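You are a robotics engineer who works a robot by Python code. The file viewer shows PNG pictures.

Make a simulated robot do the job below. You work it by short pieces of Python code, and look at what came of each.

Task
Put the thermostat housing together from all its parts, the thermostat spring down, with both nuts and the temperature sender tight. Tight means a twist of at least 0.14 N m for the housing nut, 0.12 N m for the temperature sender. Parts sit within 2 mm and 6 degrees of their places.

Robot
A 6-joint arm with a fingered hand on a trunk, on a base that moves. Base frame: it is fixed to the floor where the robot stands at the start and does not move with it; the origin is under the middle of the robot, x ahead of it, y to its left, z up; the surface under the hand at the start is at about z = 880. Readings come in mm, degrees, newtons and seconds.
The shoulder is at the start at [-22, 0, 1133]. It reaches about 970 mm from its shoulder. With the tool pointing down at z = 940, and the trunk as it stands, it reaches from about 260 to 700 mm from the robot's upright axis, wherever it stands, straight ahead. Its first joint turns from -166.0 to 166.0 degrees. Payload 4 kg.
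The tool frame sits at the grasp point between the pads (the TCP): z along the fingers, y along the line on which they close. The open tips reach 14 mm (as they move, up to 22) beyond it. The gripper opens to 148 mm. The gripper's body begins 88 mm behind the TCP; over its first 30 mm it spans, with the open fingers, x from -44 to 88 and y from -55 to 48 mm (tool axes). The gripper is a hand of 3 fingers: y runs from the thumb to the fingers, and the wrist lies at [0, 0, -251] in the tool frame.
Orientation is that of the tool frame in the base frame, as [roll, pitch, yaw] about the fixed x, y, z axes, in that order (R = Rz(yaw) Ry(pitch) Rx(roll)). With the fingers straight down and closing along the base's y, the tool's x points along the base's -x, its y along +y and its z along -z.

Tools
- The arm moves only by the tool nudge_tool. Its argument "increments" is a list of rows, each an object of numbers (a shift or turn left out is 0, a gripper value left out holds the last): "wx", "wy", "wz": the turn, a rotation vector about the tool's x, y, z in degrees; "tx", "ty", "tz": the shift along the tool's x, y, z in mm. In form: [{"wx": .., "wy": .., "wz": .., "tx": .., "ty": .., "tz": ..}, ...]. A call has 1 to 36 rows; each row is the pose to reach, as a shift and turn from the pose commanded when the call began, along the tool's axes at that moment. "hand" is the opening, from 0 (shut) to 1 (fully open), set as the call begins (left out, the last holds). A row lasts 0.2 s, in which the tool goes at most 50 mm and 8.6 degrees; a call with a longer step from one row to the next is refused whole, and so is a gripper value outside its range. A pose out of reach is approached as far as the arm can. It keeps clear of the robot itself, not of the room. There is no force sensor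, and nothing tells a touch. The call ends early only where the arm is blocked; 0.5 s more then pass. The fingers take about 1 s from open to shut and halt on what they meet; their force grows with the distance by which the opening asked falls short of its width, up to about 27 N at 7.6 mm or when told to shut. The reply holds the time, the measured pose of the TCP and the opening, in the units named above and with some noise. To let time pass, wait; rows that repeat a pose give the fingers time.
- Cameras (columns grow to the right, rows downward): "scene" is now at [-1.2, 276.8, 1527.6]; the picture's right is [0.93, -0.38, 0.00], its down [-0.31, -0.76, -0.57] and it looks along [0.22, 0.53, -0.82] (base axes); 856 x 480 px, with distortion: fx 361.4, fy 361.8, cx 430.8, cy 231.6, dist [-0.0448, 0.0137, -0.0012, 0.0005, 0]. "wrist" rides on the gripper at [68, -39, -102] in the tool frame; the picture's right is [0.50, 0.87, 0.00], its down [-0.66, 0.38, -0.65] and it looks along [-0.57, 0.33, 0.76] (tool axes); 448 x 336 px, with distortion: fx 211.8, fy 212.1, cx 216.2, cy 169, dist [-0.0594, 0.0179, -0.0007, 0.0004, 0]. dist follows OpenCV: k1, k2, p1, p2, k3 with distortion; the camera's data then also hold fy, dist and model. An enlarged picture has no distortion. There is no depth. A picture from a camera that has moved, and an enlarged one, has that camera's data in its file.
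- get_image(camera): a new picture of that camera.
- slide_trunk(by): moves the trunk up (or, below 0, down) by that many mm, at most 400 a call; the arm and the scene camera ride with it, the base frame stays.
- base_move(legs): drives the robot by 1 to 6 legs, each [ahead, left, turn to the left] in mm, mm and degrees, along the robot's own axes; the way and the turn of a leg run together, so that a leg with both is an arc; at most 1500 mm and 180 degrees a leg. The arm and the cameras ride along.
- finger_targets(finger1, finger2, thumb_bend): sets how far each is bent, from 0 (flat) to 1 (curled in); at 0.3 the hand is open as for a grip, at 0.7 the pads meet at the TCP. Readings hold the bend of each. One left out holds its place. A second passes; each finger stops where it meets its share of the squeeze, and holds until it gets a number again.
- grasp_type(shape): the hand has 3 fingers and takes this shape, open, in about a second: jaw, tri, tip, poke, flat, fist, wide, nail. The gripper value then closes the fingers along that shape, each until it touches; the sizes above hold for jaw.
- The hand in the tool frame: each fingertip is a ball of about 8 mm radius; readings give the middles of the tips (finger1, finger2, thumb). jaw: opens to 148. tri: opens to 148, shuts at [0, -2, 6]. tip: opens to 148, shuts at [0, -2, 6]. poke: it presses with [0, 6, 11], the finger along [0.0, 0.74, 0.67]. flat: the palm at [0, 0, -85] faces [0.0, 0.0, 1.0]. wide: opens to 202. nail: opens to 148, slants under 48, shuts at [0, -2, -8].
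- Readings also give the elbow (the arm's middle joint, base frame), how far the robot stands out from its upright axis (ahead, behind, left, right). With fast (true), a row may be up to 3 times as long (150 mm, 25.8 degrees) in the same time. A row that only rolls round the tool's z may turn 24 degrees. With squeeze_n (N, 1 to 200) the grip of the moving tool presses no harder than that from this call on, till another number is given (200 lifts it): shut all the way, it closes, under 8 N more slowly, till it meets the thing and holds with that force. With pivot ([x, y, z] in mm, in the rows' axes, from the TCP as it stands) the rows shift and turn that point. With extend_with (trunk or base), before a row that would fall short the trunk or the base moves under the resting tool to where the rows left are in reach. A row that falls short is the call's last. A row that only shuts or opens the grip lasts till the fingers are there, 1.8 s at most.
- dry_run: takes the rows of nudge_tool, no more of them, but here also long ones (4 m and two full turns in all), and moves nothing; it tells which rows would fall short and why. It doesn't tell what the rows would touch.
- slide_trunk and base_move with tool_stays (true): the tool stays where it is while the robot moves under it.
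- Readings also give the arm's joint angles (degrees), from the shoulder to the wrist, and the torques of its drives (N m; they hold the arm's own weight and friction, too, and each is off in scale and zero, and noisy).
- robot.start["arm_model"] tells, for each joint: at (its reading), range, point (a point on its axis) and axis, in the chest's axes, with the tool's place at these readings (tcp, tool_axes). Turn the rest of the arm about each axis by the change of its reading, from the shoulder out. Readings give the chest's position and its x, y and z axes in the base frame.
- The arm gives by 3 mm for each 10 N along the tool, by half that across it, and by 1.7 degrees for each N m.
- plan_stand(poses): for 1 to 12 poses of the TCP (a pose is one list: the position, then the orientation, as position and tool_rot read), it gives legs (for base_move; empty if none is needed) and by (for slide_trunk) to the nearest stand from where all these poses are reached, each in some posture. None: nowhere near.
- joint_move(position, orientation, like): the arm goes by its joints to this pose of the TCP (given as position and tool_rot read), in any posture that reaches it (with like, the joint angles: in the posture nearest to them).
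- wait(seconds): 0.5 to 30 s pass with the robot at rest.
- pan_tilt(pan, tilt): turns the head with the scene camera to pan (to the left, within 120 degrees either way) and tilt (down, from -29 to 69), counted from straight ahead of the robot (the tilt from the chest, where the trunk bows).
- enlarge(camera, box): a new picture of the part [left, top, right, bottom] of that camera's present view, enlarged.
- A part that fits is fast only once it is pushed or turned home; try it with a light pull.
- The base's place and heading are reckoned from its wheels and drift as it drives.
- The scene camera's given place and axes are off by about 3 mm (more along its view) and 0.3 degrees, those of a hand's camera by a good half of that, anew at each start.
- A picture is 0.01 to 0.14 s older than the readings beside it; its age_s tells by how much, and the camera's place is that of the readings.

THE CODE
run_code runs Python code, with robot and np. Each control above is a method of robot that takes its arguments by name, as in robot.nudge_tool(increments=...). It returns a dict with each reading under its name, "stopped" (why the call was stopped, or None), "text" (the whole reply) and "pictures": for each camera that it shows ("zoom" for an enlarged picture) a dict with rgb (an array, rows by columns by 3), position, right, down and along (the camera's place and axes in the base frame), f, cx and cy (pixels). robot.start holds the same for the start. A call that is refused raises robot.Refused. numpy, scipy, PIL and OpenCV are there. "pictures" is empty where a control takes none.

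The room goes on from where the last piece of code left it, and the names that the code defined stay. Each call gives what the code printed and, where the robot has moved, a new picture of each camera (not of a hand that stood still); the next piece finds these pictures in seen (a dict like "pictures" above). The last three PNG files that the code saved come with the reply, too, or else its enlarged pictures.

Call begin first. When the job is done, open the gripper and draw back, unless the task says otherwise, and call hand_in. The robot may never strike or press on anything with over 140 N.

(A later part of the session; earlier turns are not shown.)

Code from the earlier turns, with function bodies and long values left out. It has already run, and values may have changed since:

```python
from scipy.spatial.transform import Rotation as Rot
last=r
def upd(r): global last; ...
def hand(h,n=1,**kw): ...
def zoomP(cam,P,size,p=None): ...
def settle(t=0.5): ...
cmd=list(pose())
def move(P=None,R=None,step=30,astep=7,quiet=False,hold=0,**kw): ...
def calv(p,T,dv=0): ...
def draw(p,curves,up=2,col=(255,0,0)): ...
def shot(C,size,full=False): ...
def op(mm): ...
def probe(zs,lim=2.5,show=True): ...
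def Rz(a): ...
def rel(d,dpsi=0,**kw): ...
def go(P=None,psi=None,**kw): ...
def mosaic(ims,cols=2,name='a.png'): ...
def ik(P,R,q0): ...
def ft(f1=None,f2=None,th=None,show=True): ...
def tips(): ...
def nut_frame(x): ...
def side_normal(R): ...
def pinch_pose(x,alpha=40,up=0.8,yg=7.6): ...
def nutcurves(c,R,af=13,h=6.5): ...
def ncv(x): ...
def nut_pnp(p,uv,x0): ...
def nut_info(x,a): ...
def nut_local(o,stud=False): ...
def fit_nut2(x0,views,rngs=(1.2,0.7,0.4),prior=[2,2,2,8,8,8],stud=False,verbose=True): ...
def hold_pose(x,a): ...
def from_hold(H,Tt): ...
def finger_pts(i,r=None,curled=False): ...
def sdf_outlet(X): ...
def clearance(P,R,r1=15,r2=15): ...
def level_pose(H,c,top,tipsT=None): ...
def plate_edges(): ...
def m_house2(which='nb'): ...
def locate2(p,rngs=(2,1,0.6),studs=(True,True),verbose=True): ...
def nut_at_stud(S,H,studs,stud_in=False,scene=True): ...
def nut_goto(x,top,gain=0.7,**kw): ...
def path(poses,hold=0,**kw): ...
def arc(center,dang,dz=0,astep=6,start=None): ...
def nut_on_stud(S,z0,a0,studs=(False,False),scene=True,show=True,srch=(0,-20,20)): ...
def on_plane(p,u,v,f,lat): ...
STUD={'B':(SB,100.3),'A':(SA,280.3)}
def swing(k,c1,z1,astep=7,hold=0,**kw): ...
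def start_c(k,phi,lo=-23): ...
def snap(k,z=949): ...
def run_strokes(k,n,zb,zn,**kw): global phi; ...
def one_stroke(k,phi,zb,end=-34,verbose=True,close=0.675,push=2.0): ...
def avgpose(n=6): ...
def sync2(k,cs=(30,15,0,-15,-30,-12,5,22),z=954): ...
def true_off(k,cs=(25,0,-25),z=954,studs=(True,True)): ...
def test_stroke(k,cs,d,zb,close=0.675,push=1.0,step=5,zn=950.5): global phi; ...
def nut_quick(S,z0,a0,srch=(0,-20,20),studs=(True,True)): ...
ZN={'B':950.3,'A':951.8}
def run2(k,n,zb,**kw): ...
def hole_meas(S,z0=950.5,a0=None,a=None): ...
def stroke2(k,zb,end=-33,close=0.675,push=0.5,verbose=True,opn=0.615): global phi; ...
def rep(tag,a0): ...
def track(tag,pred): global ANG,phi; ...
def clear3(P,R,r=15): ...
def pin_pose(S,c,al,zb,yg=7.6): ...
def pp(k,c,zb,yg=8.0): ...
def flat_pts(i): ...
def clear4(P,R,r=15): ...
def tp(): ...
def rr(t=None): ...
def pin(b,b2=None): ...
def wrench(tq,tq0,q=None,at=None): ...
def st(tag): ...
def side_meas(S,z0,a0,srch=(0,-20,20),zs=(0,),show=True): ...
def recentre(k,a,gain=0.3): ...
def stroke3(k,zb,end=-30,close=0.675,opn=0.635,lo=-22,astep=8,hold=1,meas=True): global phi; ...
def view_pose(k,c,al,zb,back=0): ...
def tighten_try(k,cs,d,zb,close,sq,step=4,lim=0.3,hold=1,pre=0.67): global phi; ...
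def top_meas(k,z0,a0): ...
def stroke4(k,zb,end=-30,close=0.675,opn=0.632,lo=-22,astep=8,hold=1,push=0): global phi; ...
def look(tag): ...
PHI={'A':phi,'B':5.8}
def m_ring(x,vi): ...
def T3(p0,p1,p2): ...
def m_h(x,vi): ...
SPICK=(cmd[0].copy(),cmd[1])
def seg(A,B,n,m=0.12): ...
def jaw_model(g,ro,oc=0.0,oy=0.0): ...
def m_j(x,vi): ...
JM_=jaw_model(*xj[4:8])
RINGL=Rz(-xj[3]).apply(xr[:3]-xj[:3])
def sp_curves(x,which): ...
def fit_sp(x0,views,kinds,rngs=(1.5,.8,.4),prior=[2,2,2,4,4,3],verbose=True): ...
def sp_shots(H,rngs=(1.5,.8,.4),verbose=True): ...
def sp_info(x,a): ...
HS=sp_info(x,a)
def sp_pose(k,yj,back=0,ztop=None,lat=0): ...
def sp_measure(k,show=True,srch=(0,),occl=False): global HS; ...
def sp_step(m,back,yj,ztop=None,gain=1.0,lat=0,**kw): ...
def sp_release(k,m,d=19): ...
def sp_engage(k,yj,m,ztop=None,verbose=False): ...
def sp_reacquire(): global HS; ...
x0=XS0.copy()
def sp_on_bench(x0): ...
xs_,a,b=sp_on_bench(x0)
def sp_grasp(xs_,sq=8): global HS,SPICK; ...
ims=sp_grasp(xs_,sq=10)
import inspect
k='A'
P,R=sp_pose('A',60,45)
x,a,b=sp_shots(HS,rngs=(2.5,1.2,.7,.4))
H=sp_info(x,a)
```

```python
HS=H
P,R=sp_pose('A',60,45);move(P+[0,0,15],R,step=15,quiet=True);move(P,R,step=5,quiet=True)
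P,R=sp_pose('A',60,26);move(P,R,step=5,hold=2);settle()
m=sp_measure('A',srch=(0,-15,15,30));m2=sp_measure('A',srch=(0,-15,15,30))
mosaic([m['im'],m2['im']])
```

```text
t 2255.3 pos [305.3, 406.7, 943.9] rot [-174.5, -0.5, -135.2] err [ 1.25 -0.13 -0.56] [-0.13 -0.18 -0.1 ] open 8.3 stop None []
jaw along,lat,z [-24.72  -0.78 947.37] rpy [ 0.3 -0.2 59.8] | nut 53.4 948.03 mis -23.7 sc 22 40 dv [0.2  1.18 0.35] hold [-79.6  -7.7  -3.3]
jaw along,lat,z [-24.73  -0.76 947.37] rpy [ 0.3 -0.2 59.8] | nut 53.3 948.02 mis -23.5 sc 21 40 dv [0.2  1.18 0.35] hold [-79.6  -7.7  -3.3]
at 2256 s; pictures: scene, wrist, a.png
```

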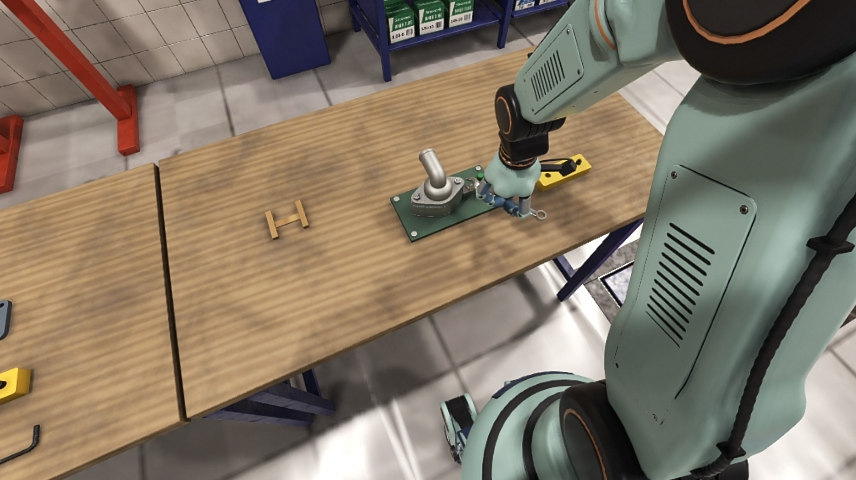

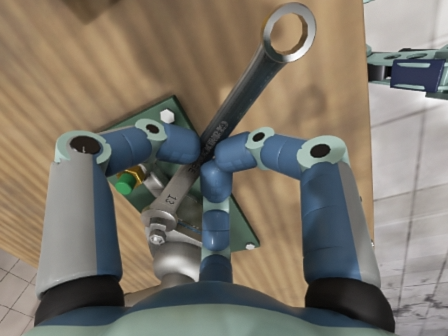

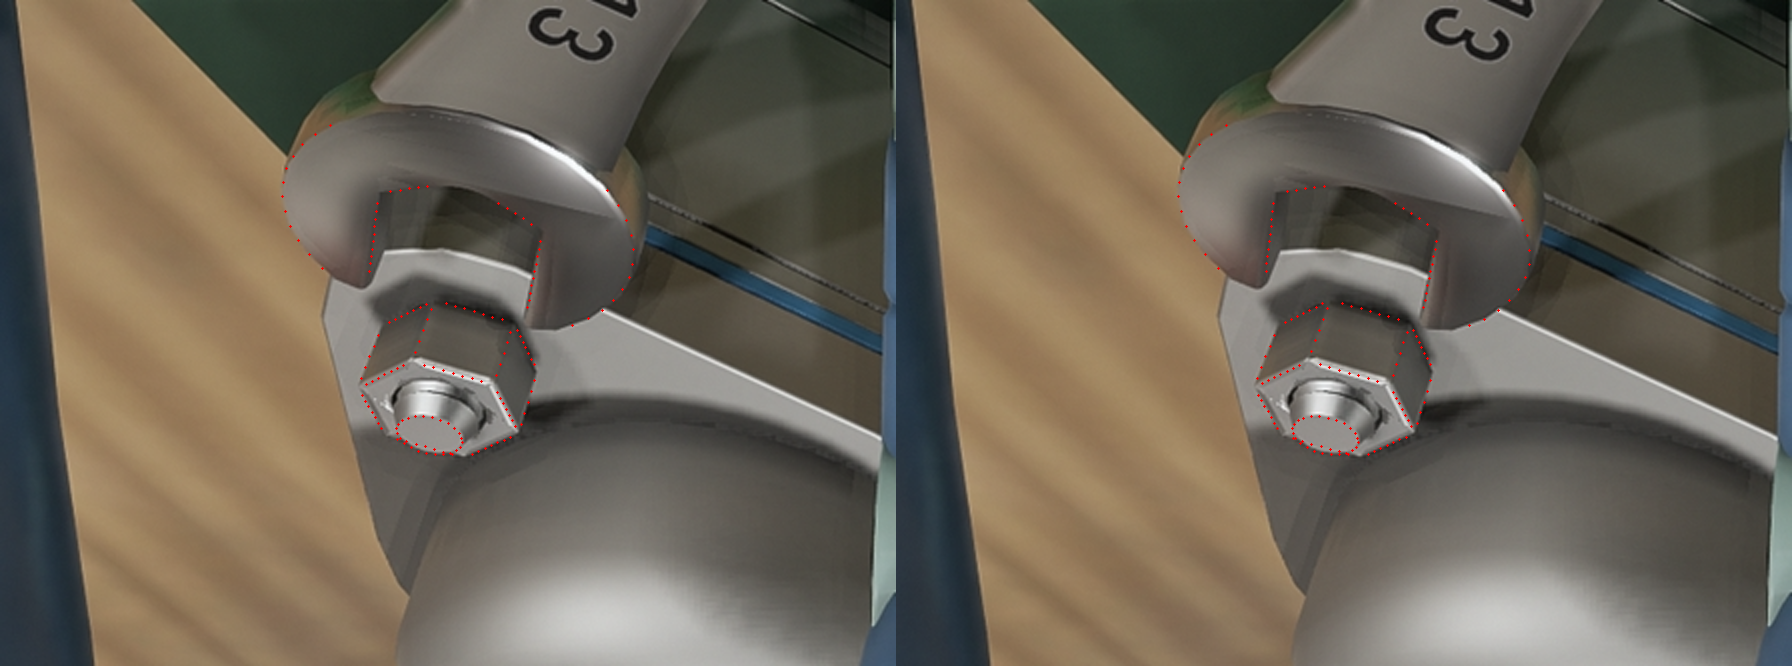

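```python
PHI['A']=53.3;ZN['A']=948.0
print([ (j['range']) for j in robot.start['arm_model']['joints']] if 'joints' in robot.start['arm_model'] else robot.start['arm_model'])
print(last['joint angles'])
for P_,T_ in JM_: print(P_[0].round(2),P_[-1].round(2),len(P_))
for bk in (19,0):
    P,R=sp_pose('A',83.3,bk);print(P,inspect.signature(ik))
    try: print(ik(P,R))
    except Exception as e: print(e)
```

```text
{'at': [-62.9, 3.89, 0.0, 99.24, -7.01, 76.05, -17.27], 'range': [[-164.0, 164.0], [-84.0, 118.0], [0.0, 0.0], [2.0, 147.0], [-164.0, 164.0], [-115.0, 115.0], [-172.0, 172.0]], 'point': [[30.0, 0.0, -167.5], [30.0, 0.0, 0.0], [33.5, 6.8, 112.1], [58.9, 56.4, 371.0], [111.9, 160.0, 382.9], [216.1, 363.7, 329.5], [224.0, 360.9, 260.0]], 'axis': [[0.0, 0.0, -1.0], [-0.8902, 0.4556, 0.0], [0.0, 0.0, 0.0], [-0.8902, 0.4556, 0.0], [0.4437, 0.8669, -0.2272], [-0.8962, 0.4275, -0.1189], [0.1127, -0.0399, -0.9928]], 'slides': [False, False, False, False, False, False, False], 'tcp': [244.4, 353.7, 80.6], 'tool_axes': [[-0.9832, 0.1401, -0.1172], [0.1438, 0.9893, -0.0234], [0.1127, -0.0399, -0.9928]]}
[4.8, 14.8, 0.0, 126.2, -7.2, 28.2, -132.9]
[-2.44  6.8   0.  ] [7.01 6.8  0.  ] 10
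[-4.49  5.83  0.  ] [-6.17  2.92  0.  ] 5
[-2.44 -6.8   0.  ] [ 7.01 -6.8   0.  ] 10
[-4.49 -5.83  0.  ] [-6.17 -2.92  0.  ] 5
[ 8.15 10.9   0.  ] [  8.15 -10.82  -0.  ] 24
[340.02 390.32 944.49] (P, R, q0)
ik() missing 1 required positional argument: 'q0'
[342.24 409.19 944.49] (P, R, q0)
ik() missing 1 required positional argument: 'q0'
at 2256 s; pictures: none, as the robot has not moved
```

```python
S=STUD['A'][0]
path(arc(S,83.3-m2['e'][2],astep=6),hold=2);print(last['joint angles'])
m=sp_measure('A',srch=(0,-10,10));PHI['A']=m['ang']
yj=83.3+((m['ang']+30-83.3+30)%60-30);print(yj)
for back in (19,17,15.5,14.5):
    sp_step(m,back,yj,None,step=3,hold=2);m=sp_measure('A');print(last['joint torques'])
mosaic([m['im']])
```

```text
[8.9, 18.3, 0.0, 120.0, -1.5, 29.4, -165.5]
jaw along,lat,z [-25.99  -0.25 946.97] rpy [ 0.7 -0.2 83.3] | nut 53.0 948.05 mis 0.4 sc 24 39 dv [0.41 0.67 0.19] hold [-79.6  -7.8  -3.4]
82.97266686923865
jaw along,lat,z [-18.15  -0.33 948.41] rpy [ 0.4 -0.3 83.3] | nut 53.5 948.05 mis -0.2 sc 22 36 dv [0.25 0.71 0.21] hold [-79.6  -7.8  -3.4]
[0.69, -14.61, 0.09, -4.28, -0.02, -0.2, -0.06]
jaw along,lat,z [-17.41   0.44 948.42] rpy [ 0.9 -0.3 82.8] | nut 53.3 948.07 mis -0.5 sc 21 38 dv [0.5  0.36 0.1 ] hold [-79.6  -7.8  -3.4]
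[1.14, -13.87, -0.08, -4.57, -0.01, -0.15, -0.06]
jaw along,lat,z [-15.2   -0.38 946.61] rpy [ 1.  -0.3 82.8] | nut 53.5 948.02 mis -0.7 sc 21 31 dv [0.44 0.76 0.22] hold [-79.6  -7.8  -3.4]
[0.84, -14.68, -0.05, -4.23, -0.07, -0.23, -0.05]
jaw along,lat,z [-13.9   -0.41 948.29] rpy [ 0.9 -0.2 82.8] | nut 53.5 948.04 mis -0.7 sc 21 33 dv [-0.29  0.68  0.21] hold [-79.6  -7.8  -3.4]
[0.8, -14.43, -0.16, -4.29, -0.06, -0.2, -0.05]
at 2260 s; pictures: scene, wrist, a.png
```

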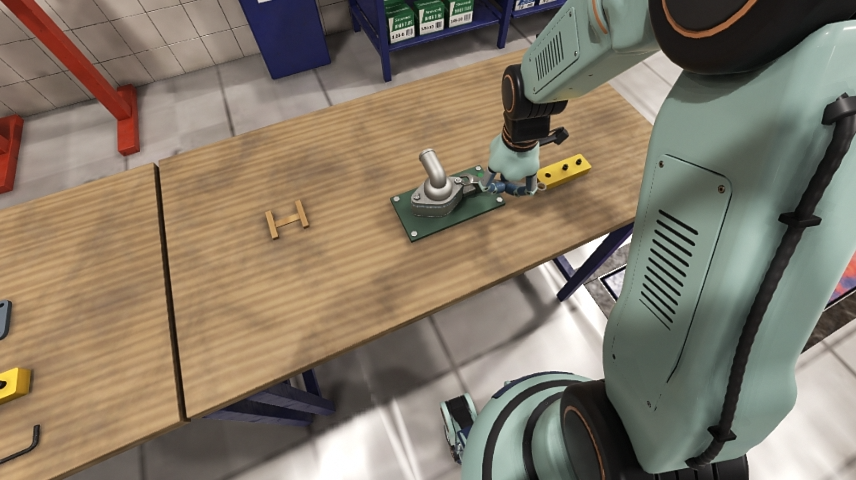

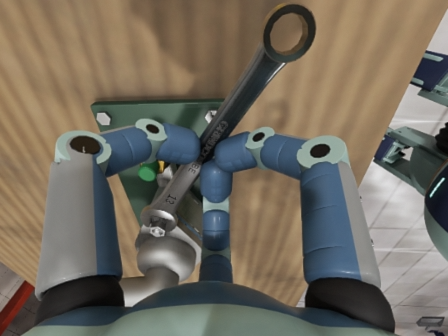

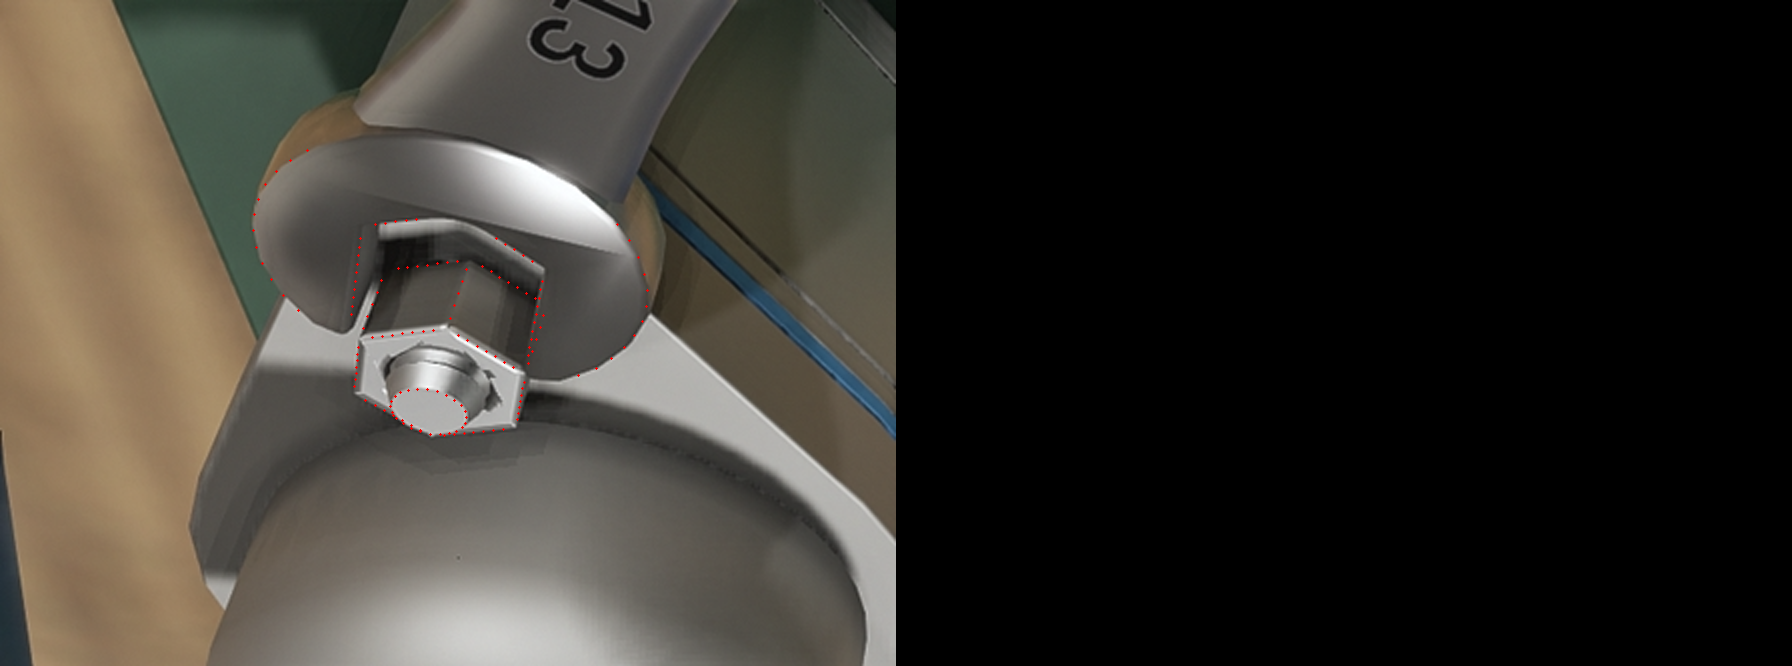

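```python
def tqm(n=1):
    T_=[np.array(last['joint torques'])]
    for i in range(n-1): T_.append(np.array(upd(robot.nudge_tool(increments=[dict(tz=0)]))['joint torques']))
    return np.mean(T_,0)
def sp_adv(m,d,yj,zt,g=0.5):
    lat=np.clip(-m['rl'][1]*g,-0.35,0.35);dz=np.clip((zt-m['rl'][2])*0.35,-0.4,0.4)
    return rel(Rz(yj).apply([d,lat,dz]),quiet=True,hold=2)
def sp_slide(m,yj,zt,verbose=True):
    """guarded slide-on from about 14 mm back"""
    t0=np.array(last['joint torques']);tries=0;h0=HS[0].copy()
    for it in range(30):
        al=m['rl'][0]
        if al>-1.8: return m
        d=1.2 if al<-8.5 else min(2.6,-1.0-al)
        sp_adv(m,d,yj,zt);dt=np.array(last['joint torques'])-t0;m=sp_measure(k,show=False)
        if verbose: print(m['rl'].round(2),'nut',round(m['ang'],1),'yaw',m['e'].round(1),'dt',dt[[4,5,6]].round(2),'hold',(HS[0]-h0).round(1),m['sc'][0].round(),m['sc'][1])
        if np.hypot(dt[4],dt[5])>0.3 and m['rl'][0]<-9 or np.hypot(dt[4],dt[5])>0.7:
            tries+=1;print('catch: back off');rel(Rz(yj).apply([-3.5,0,0]),quiet=True,hold=2);m=sp_measure(k,show=True,srch=(0,-8,8))
            assert tries<4 and abs((m['e'][2]-30-m['ang']+30)%60-30)<2.5,'caught'
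    raise RuntimeError('no end')
m=sp_slide(m,yj,947.7)
mosaic([m['im']])
```

```text
[-13.33  -0.24 948.37] nut 53.6 yaw [ 1.3 -0.4 83.1] dt [-0.02 -0.07  0.01] hold [ 0.   0.3 -0.1] 21.0 32
[-12.01   0.05 947.84] nut 53.4 yaw [ 1.2 -0.4 82.6] dt [0.   0.08 0.01] hold [-0.  -0.3 -0. ] 20.0 37
[-10.99  -0.03 947.71] nut 53.1 yaw [ 1.2 -0.4 82.8] dt [-0.03  0.02 -0.01] hold [-0.  -0.1 -0. ] 20.0 29
[ -9.96  -0.13 947.44] nut 53.5 yaw [ 1.3 -0.4 82.7] dt [-0.01 -0.01  0.02] hold [-0.  -0.  -0.1] 22.0 31
[ -8.9   -0.04 947.12] nut 54.0 yaw [ 1.2 -0.3 82.9] dt [-0.02 -0.03 -0.02] hold [ 0.   0.1 -0. ] 21.0 33
[ -7.56  -0.16 947.53] nut 55.0 yaw [ 1.1 -0.4 83.1] dt [ 0.04 -0.03  0.  ] hold [ 0.   0.2 -0.1] 21.0 38
[ -5.49   0.   948.19] nut 53.2 yaw [ 1.3 -0.5 82.5] dt [-0.07 -0.01  0.03] hold [-0.  -0.4 -0.1] 21.0 37
[ -1.61  -0.27 947.39] nut 52.6 yaw [ 1.3 -0.4 82.8] dt [ 0.04 -0.01 -0.01] hold [ 0.  -0.1  0. ] 21.0 34
at 2266 s; pictures: scene, wrist, a.png
```

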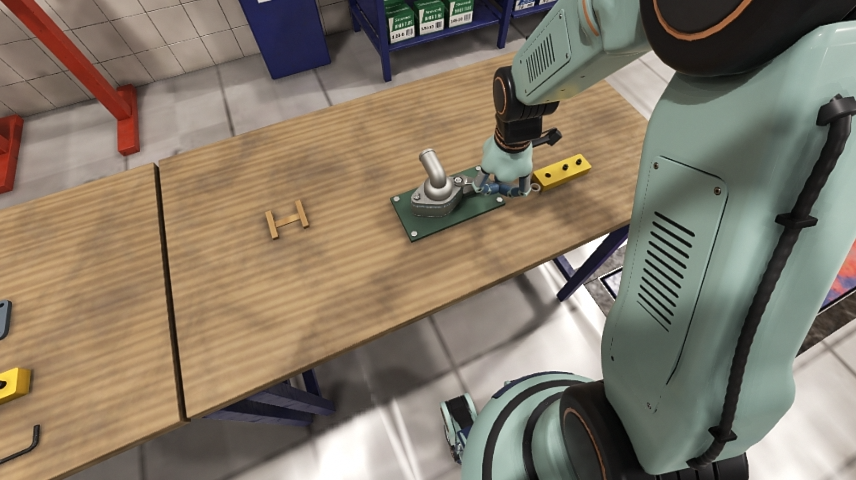

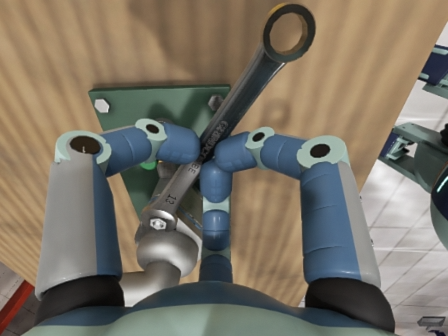

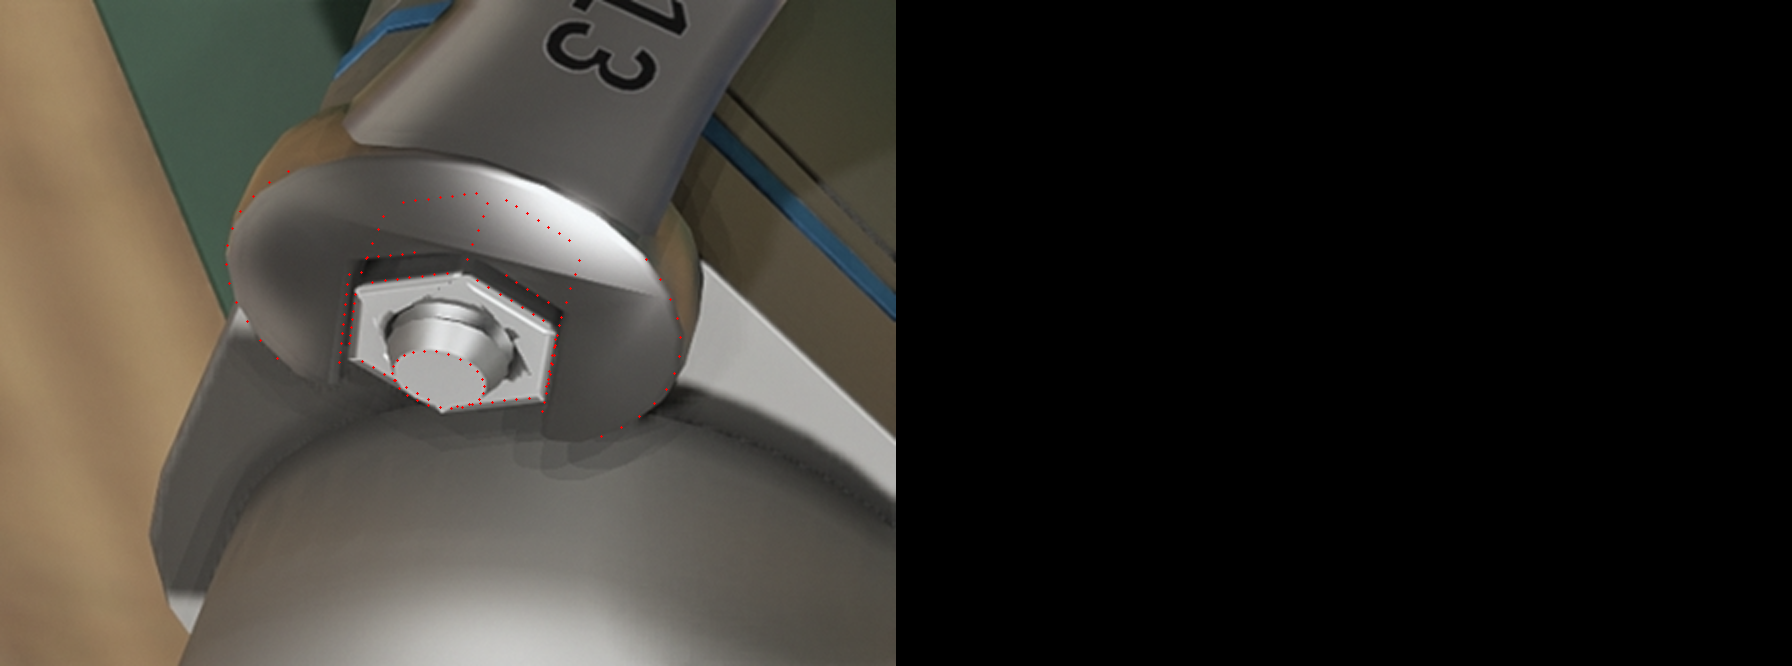

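```python
def sp_turn(m,yend,dstep=15,lim=0.55,zmin=946.5,verbose=True):
    S=STUD[k][0];t0=np.array(last['joint torques']);h0=HS[0].copy();y=m['e'][2]
    while (y-yend+180)%360-180>0.6:
        d=min(dstep,(y-yend+180)%360-180)
        zt=max(zmin,ZN[k]-0.3);c=Rz(y).apply([np.clip((-1.0-m['rl'][0])*0.4,-.5,.5),np.clip(-m['rl'][1]*0.3,-.2,.2),0])+[0,0,np.clip((zt-m['rl'][2])*0.3,-.3,.3)]
        path(arc(S,-d,dz=-d/360*1.25,astep=5,start=(cmd[0]+c,cmd[1])),hold=2);dt=np.array(last['joint torques'])-t0
        PHI[k]=(PHI[k]-d)%60;ZN[k]=max(946.7,ZN[k]-d/360*1.25);m=sp_measure(k,show=False);y=m['e'][2]
        if verbose: print(m['rl'].round(2),'rpy',m['e'].round(1),'nut',round(m['ang'],1),round(m['z'],2),'mis',round((y-30-m['ang']+30)%60-30,1),'dt',dt[[4,5,6]].round(2),'hold',(HS[0]-h0).round(1),m['sc'][0].round(),m['sc'][1])
        if np.hypot(dt[4],dt[5])>lim or abs(dt[6])>0.2: print('load');return m,True
    return m,False
PHI['A']=53.3
m,ld=sp_turn(m,10)
mosaic([m['im']])
```

```text
[ -1.73  -0.05 947.41] rpy [ 1.  -0.2 67.9] nut 38.6 947.92 mis -0.6 dt [ 0.08 -0.07  0.  ] hold [-0.  -0.1  0.1] 20.0 28
[ -1.29  -0.04 947.09] rpy [ 1.   0.1 52.9] nut 23.6 947.8 mis -0.7 dt [-0.06  0.28  0.03] hold [-0.   0.2  0.6] 21.0 25
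[ -1.36  -0.02 947.74] rpy [ 0.8 -0.3 38.1] nut 8.5 947.82 mis -0.4 dt [-0.13  0.02  0.05] hold [-0.  -0.1  0.3] 24.0 14
[ -1.52  -0.01 947.8 ] rpy [ 0.7 -0.1 23. ] nut 54.6 947.47 mis -1.6 dt [-0.05 -0.04  0.02] hold [-0.   0.1  0.5] 22.0 31
[ -0.83   0.53 948.21] rpy [ 1.4 -0.4  9.3] nut 40.7 947.36 mis -1.4 dt [-0.03  0.06  0.03] hold [-0.1 -0.5  0. ] 23.0 31
at 2272 s; pictures: scene, wrist, a.png
```

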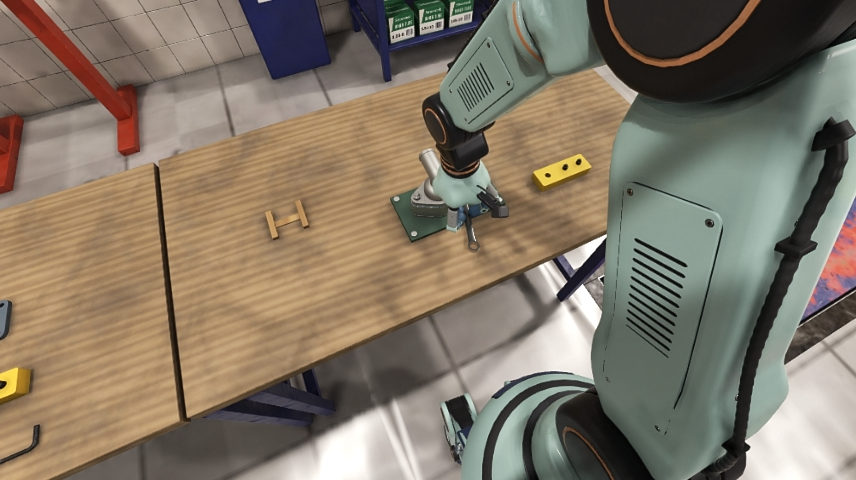

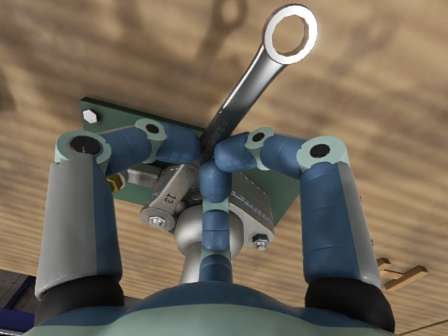

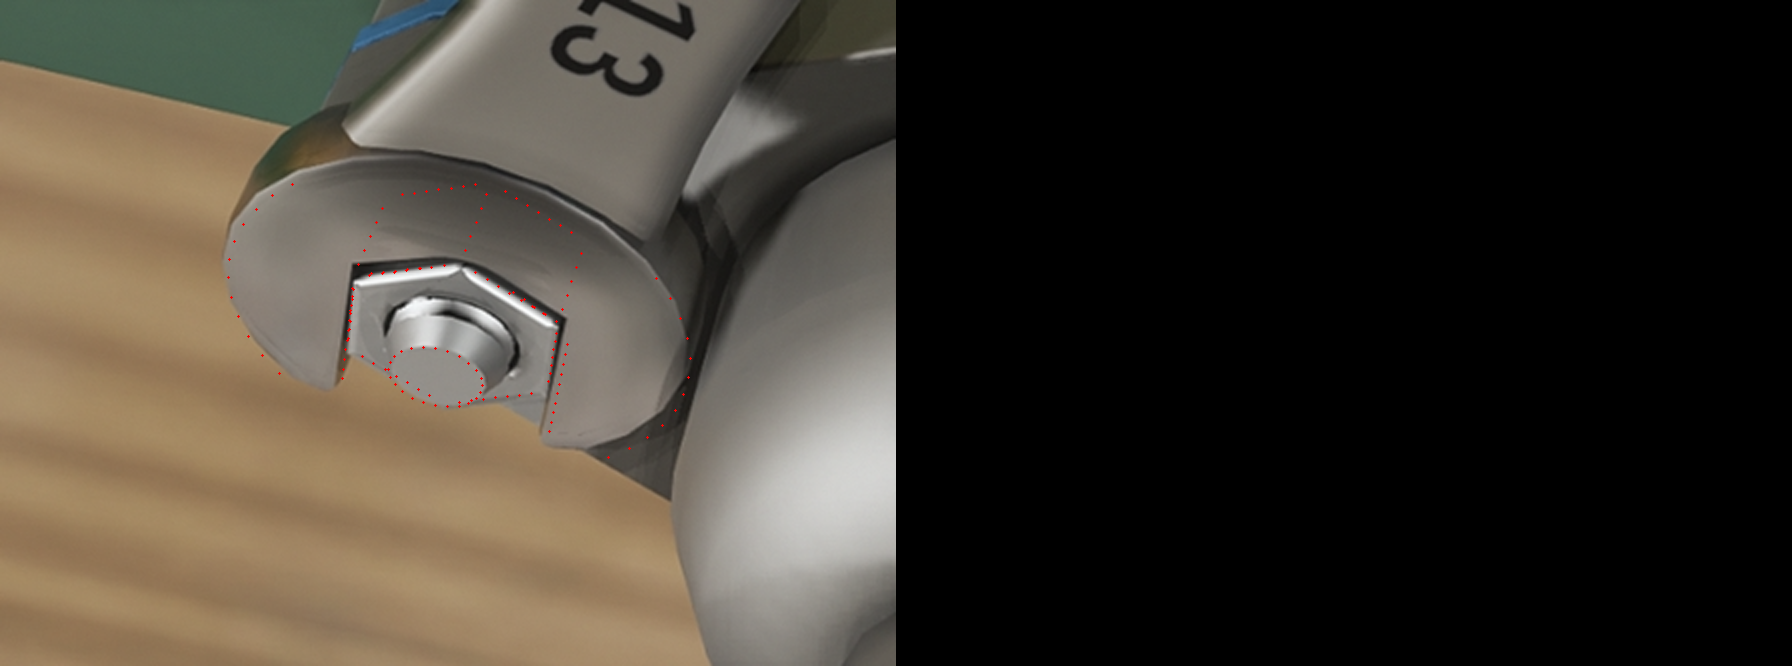

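```python
def sp_engage2(m,yj,verbose=False,zmin=946.5):
    S=STUD[k][0];dang=(yj-m['e'][2]+180)%360-180
    path(arc(S,dang,astep=7),hold=2)
    m=sp_measure(k,show=True,srch=(0,-12,12));PHI[k]=m['ang'];zn=m['z']
    assert m['sc'][0]>=9 and m['sc'][1]>=22 and m['rl'][0]<-15,('poor view',m['sc'],m['rl'])
    yj=yj+((m['ang']+30-yj+30)%60-30);zt=max(zmin,ZN[k]-0.3)
    sp_step(m,17,yj,zt,step=3,hold=2);m=sp_measure(k,show=verbose)
    for i in range(4):
        if m['rl'][0]>-14.6: break
        sp_adv(m,min(1.5,-14-m['rl'][0]),yj,zt,g=0.6);m=sp_measure(k,show=verbose)
    assert abs(m['rl'][1])<0.8,('off line',m['rl'])
    m=sp_slide(m,yj,zt,verbose)
    return m,zn,yj
sp_release(k,m,d=18.5)
m,zn,yj=sp_engage2(m,70,verbose=True);print(zn,yj)
m,ld=sp_turn(m,10)
mosaic([m['im']])
```

```text
jaw along,lat,z [-19.49  -0.53 948.24] rpy [ 1.6 -0.4 70. ] | nut 40.4 947.81 mis -0.4 sc 23 38 dv [-0.19  0.7   0.2 ] hold [-79.7  -8.6  -3.2]
jaw along,lat,z [-16.36  -0.11 946.48] rpy [ 1.5 -0.4 70.6] | nut 40.9 947.86 mis -0.3 sc 22 42 dv [1.23 0.14 0.1 ] hold [-79.7  -8.6  -3.3]
jaw along,lat,z [-15.97   0.11 947.57] rpy [ 1.4 -0.3 70.5] | nut 40.7 947.82 mis -0.2 sc 24 44 dv [0.44 0.49 0.17] hold [-79.7  -8.6  -3.2]
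jaw along,lat,z [-13.84   0.28 947.25] rpy [ 1.6 -0.3 70.5] | nut 40.6 947.76 mis -0.1 sc 23 46 dv [0.28 0.91 0.28] hold [-79.7  -8.6  -3.2]
[-13.57   0.09 947.6 ] nut 41.0 yaw [ 1.6 -0.4 70.5] dt [-0.08  0.05  0.05] hold [-0.  -0.2 -0. ] 23.0 41
[-11.79  -0.01 946.72] nut 41.2 yaw [ 1.5 -0.4 70.4] dt [-0.03  0.04  0.02] hold [-0.  -0.2 -0. ] 22.0 35
[-10.37  -0.15 947.26] nut 42.6 yaw [ 1.6 -0.3 70.3] dt [-0.08  0.04 -0.01] hold [-0.  -0.3 -0. ] 23.0 29
[ -9.51  -0.   947.82] nut 40.5 yaw [ 1.4 -0.4 70.2] dt [-0.05  0.05 -0.02] hold [-0.  -0.4 -0.1] 22.0 32
[ -7.84  -0.07 947.27] nut 40.6 yaw [ 1.5 -0.5 70.3] dt [-0.02 -0.02  0.01] hold [-0.  -0.4 -0.2] 24.0 27
[ -6.08  -0.03 947.52] nut 40.7 yaw [ 1.6 -0.1 70.2] dt [-0.07  0.03  0.06] hold [-0.  -0.5  0.4] 23.0 37
[ -2.74  -0.08 947.44] nut 40.4 yaw [ 1.5 -0.4 70. ] dt [ 0.02  0.04 -0.01] hold [-0.  -0.6 -0.1] 22.0 28
[ -1.27  -0.08 947.7 ] nut 40.7 yaw [ 1.5 -0.6 69.9] dt [ 0.04  0.02 -0.01] hold [ 0.  -0.8 -0.2] 22.0 24
947.8098022120272 70.43129250209495
[ -1.16  -0.11 947.49] rpy [ 1.2 -0.6 54.9] nut 25.9 947.43 mis -1.0 dt [-0.06  0.26  0.01] hold [-0.  -0.2 -0.1] 22.0 27
[ -1.43  -0.07 947.72] rpy [ 1.3 -0.6 39.9] nut 10.4 947.75 mis -0.5 dt [-0.08  0.08  0.03] hold [-0.   0.1  0.1] 24.0 22
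[ -1.3   -0.03 948.09] rpy [ 0.9 -0.9 24.9] nut 56.4 947.45 mis -1.5 dt [-0.08 -0.13  0.01] hold [ 0.  -0.4 -0.5] 23.0 25
[ -0.69  -0.02 947.47] rpy [ 1.1 -0.6 10. ] nut 41.1 947.13 mis -1.1 dt [-0.06  0.26  0.02] hold [-0.  -0.1  0.2] 22.0 28
at 2287 s; pictures: scene, wrist, a.png
```

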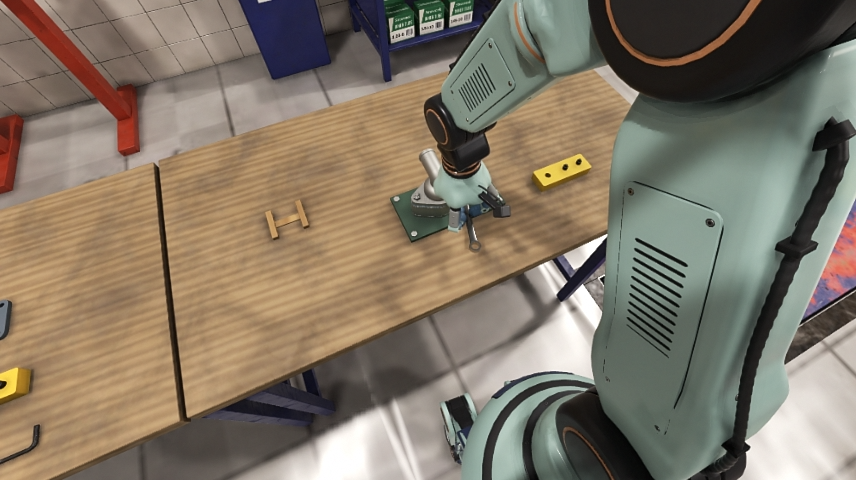

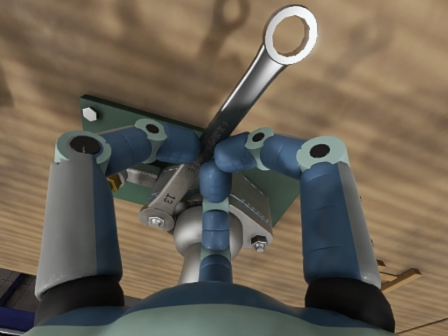

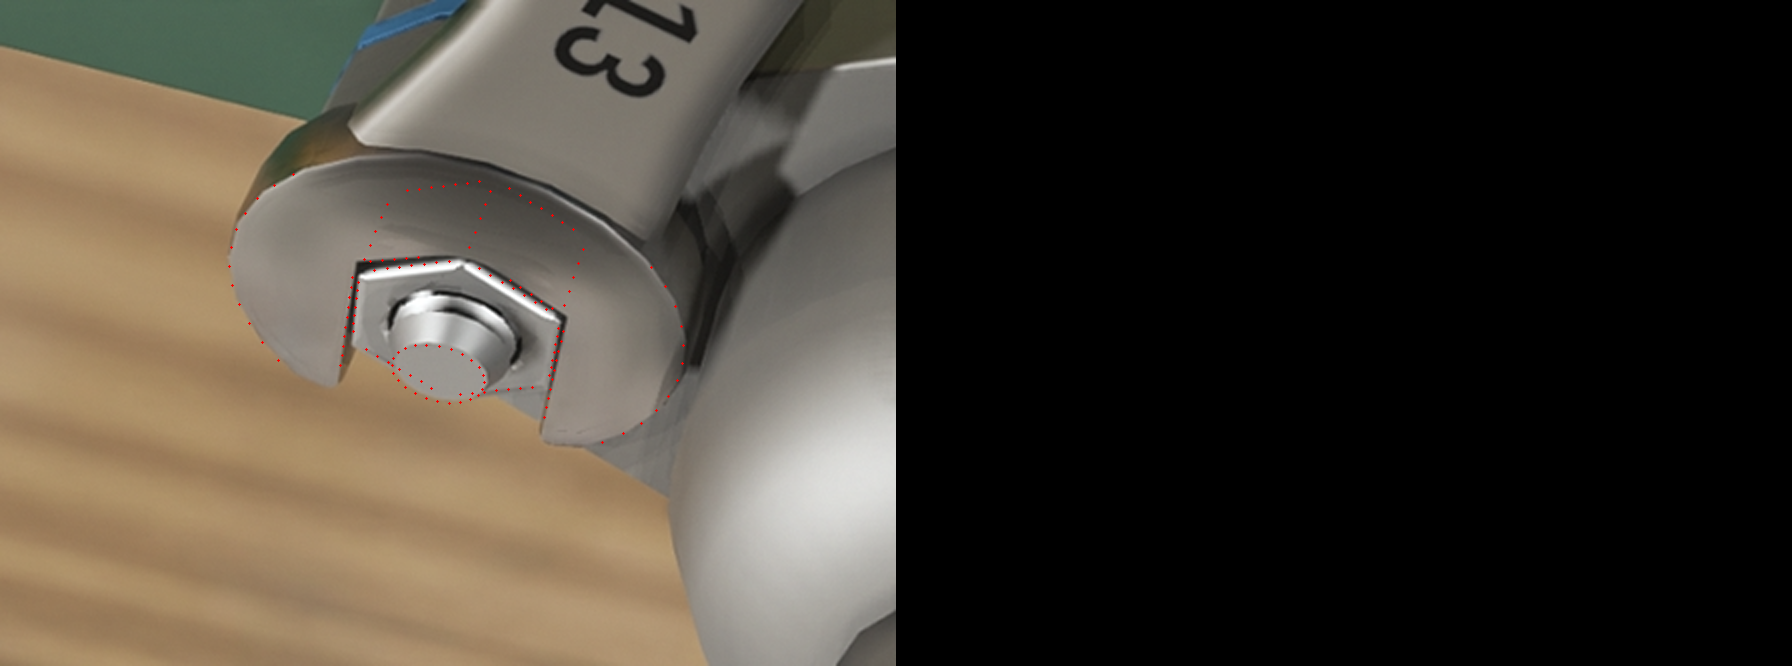

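```python
ims=[]
for i in range(2):
    sp_release(k,m,d=18.5)
    m,zn,yj=sp_engage2(m,70,verbose=False);print(zn,yj,ZN[k],HS[0].round(1),(Rot.from_euler('x',180,degrees=True)*HS[1]).as_euler('xyz',degrees=True).round(1),last['fingertips'])
    m,ld=sp_turn(m,10,dstep=12);ims.append(m['im'])
    if ld: break
mosaic(ims)
```

```text
jaw along,lat,z [-19.18  -1.05 947.16] rpy [ 1.6 -0.9 70.2] | nut 41.8 947.6 mis -1.6 sc 23 31 dv [0.73 0.45 0.17] hold [-79.7  -9.5  -3.7]
947.6048342877784 71.81948725347867 947.5385602685768 [-79.7 -10.2  -4.4] [   8.5   -3.5 -166.8] [[7.2, 4.2, -8.1], [-6.6, 3.4, -7.4], [0.6, -18.7, -7.0]]
[ -1.09  -0.13 947.14] rpy [ 2.1 -1.2 59. ] nut 28.9 947.24 mis 0.2 dt [0.03 0.1  0.02] hold [-0.  -0.3  0.2] 20.0 26
[ -0.86   0.48 948.22] rpy [ 1.7 -1.6 46.9] nut 17.1 947.16 mis -0.2 dt [0.01 0.13 0.02] hold [-0.  -0.6 -0.8] 22.0 32
[ -0.69  -0.12 946.87] rpy [ 1.7 -1.6 35. ] nut 5.1 947.35 mis -0.2 dt [-0.04  0.4   0.01] hold [-0.  -0.4 -0.2] 23.0 17
[ -1.59  -0.05 947.52] rpy [ 1.6 -1.6 22.8] nut 53.4 947.75 mis -0.6 dt [ 0.02 -0.1   0.03] hold [ 0.  -0.8 -0.2] 23.0 24
[ -0.44   0.   947.65] rpy [ 0.6 -1.2 10.7] nut 41.3 946.94 mis -0.5 dt [-0.07 -0.05 -0.03] hold [-0.  -1.2 -0.5] 22.0 28
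[ -1.11  -0.09 947.12] rpy [ 1.5 -1.4  9.7] nut 40.5 946.98 mis -0.8 dt [-0.08 -0.04  0.04] hold [-0.  -1.3 -0.1] 23.0 26
jaw along,lat,z [-18.12  -0.51 947.01] rpy [ 2.4 -1.7 70.4] | nut 40.9 947.18 mis -0.4 sc 22 33 dv [1.02 1.45 0.47] hold [-79.8 -10.8  -4.4]
947.1828201145024 70.87967589359448 947.3276665354733 [-79.8 -11.2  -3.9] [   7.7   -3.1 -167.5] [[6.9, 4.2, -7.6], [-6.6, 3.4, -7.4], [0.6, -18.7, -7.0]]
[ -1.09  -0.16 946.56] rpy [ 2.4 -1.7 58.4] nut 27.8 946.95 mis 0.7 dt [ 0.01 -0.03 -0.08] hold [ 0.  -0.6 -0.4] 22.0 31
[ -1.14  -0.14 946.59] rpy [ 2.3 -1.2 46.3] nut 15.9 946.94 mis 0.4 dt [ 0.03  0.29 -0.04] hold [-0.  -0.9  0.3] 21.0 28
[ -2.29  -0.06 947.02] rpy [ 2.3 -1.8 33.8] nut 3.4 946.96 mis 0.4 dt [ 0.06  0.04 -0.08] hold [ 0.  -1.4 -0.5] 21.0 16
[ -2.82  -0.07 947.53] rpy [ 2.2 -1.8 21.8] nut 51.9 946.88 mis -0.1 dt [ 0.03 -0.15 -0.06] hold [ 0.  -1.4 -0.6] 23.0 24
[ -1.21  -0.11 946.56] rpy [ 2.5 -1.9 10.2] nut 40.0 946.75 mis 0.2 dt [ 0.12  0.35 -0.01] hold [-0.  -1.  -0.5] 23.0 27
at 2323 s; pictures: scene, wrist, a.png
```

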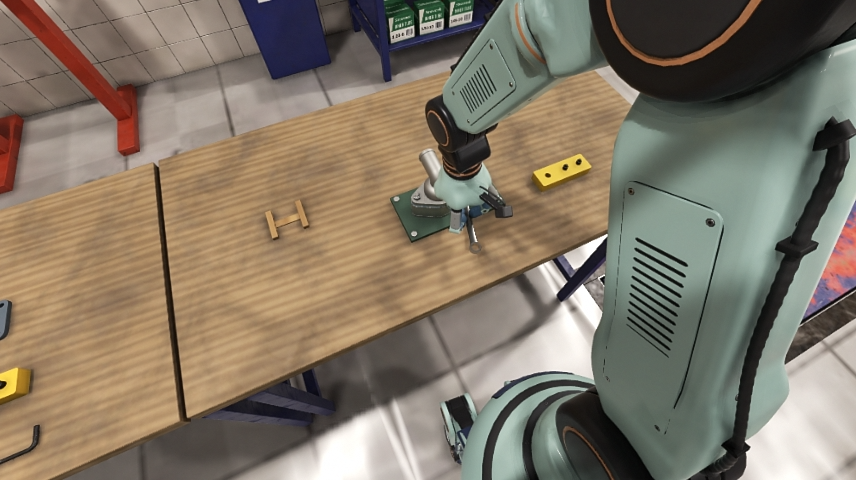

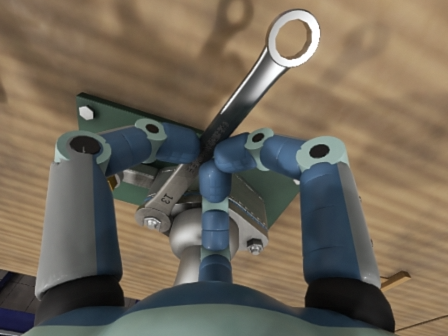

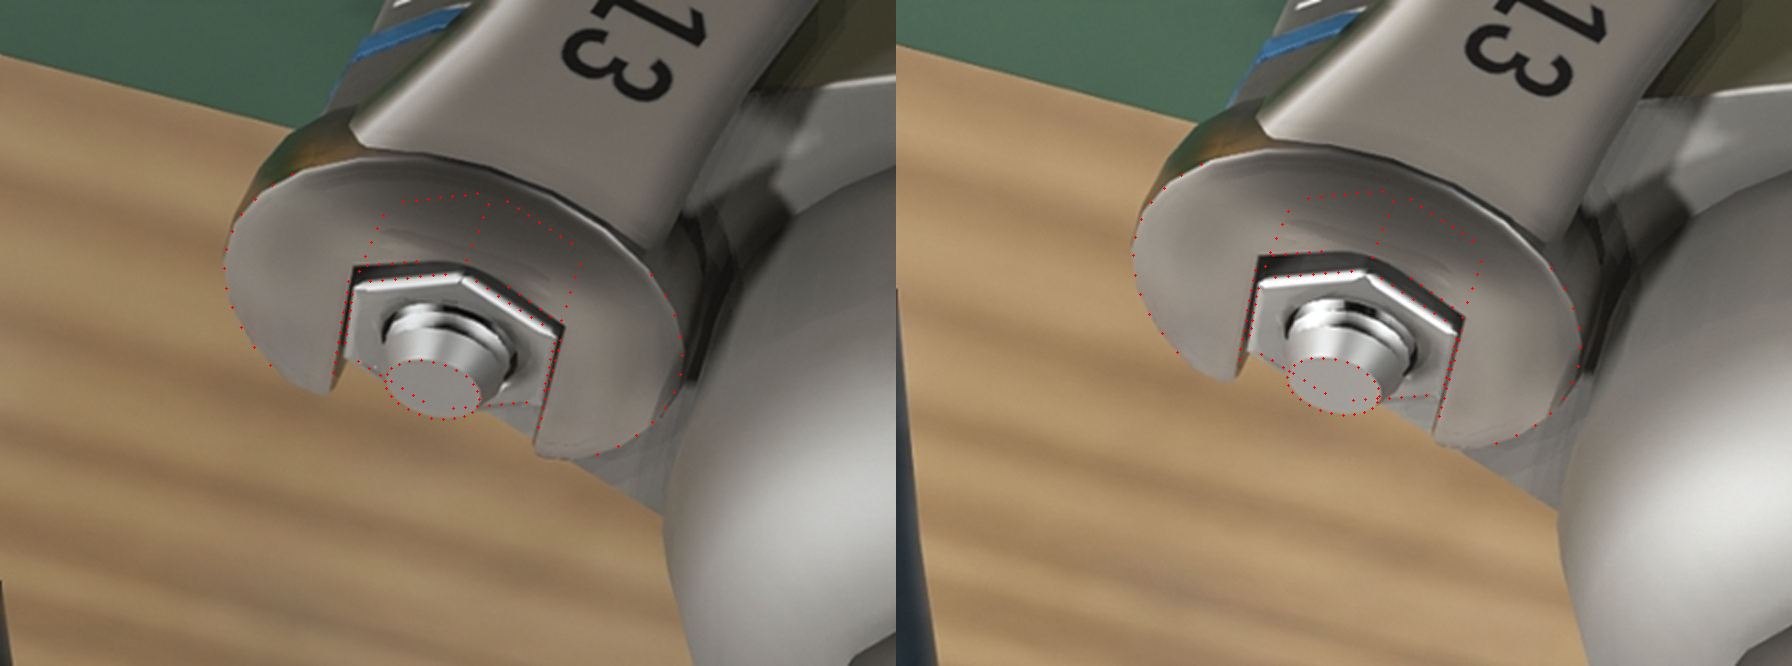

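```python
def sp_level(m):
    x=m['x'];Rj=Rot.from_rotvec(x[3:],degrees=True);D=Rz(m['e'][2])*Rj.inv()
    return move(x[:3]+D.apply(cmd[0]-x[:3]),D*cmd[1],quiet=True,hold=2,astep=2)
def hinfo(): print('hold',HS[0].round(1),(Rot.from_euler('x',180,degrees=True)*HS[1]).as_euler('xyz',degrees=True).round(1),last['fingertips'],last['opening'],last['time_s'])
sp_release(k,m,d=19.5)
path(arc(S,40,astep=7),hold=2)
m=sp_measure(k,srch=(0,-10,10));hinfo()
sp_level(m);m=sp_measure(k);hinfo()
settle(5);m=sp_measure(k);hinfo()
mosaic([m['im'],shot(cmd[0]+[0,0,5],50)['rgb']])
```

```text
jaw along,lat,z [-20.57   0.38 947.22] rpy [ 2.5 -2.2 50.4] | nut 39.9 947.12 mis -19.5 sc 23 34 dv [0.37 0.74 0.25] hold [-79.8 -11.8  -4.7]
hold [-79.8 -11.8  -4.7] [   7.5   -3.7 -167.9] [[7.6, 4.9, -7.1], [-6.6, 3.4, -7.4], [0.6, -18.7, -7.0]] 7.9 2325.8
jaw along,lat,z [-18.96  -0.69 947.12] rpy [ 0.2 -0.1 50.6] | nut 39.8 946.94 mis -19.2 sc 19 37 dv [1.49 0.78 0.41] hold [-79.8 -11.8  -4.8]
hold [-79.8 -11.8  -4.8] [   7.7   -3.8 -167.9] [[7.6, 4.9, -7.1], [-6.6, 3.4, -7.4], [0.6, -18.7, -7.0]] 7.9 2326.7
jaw along,lat,z [-19.55  -0.35 946.95] rpy [ 0.2 -0.1 50.6] | nut 39.7 947.02 mis -19.1 sc 18 39 dv [0.89 0.54 0.26] hold [-79.8 -11.8  -4.8]
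hold [-79.8 -11.8  -4.8] [   7.7   -3.8 -167.9] [[7.6, 4.9, -7.1], [-6.6, 3.4, -7.4], [0.6, -18.7, -7.0]] 7.9 2331.7
at 2332 s; pictures: scene, wrist, a.png
```

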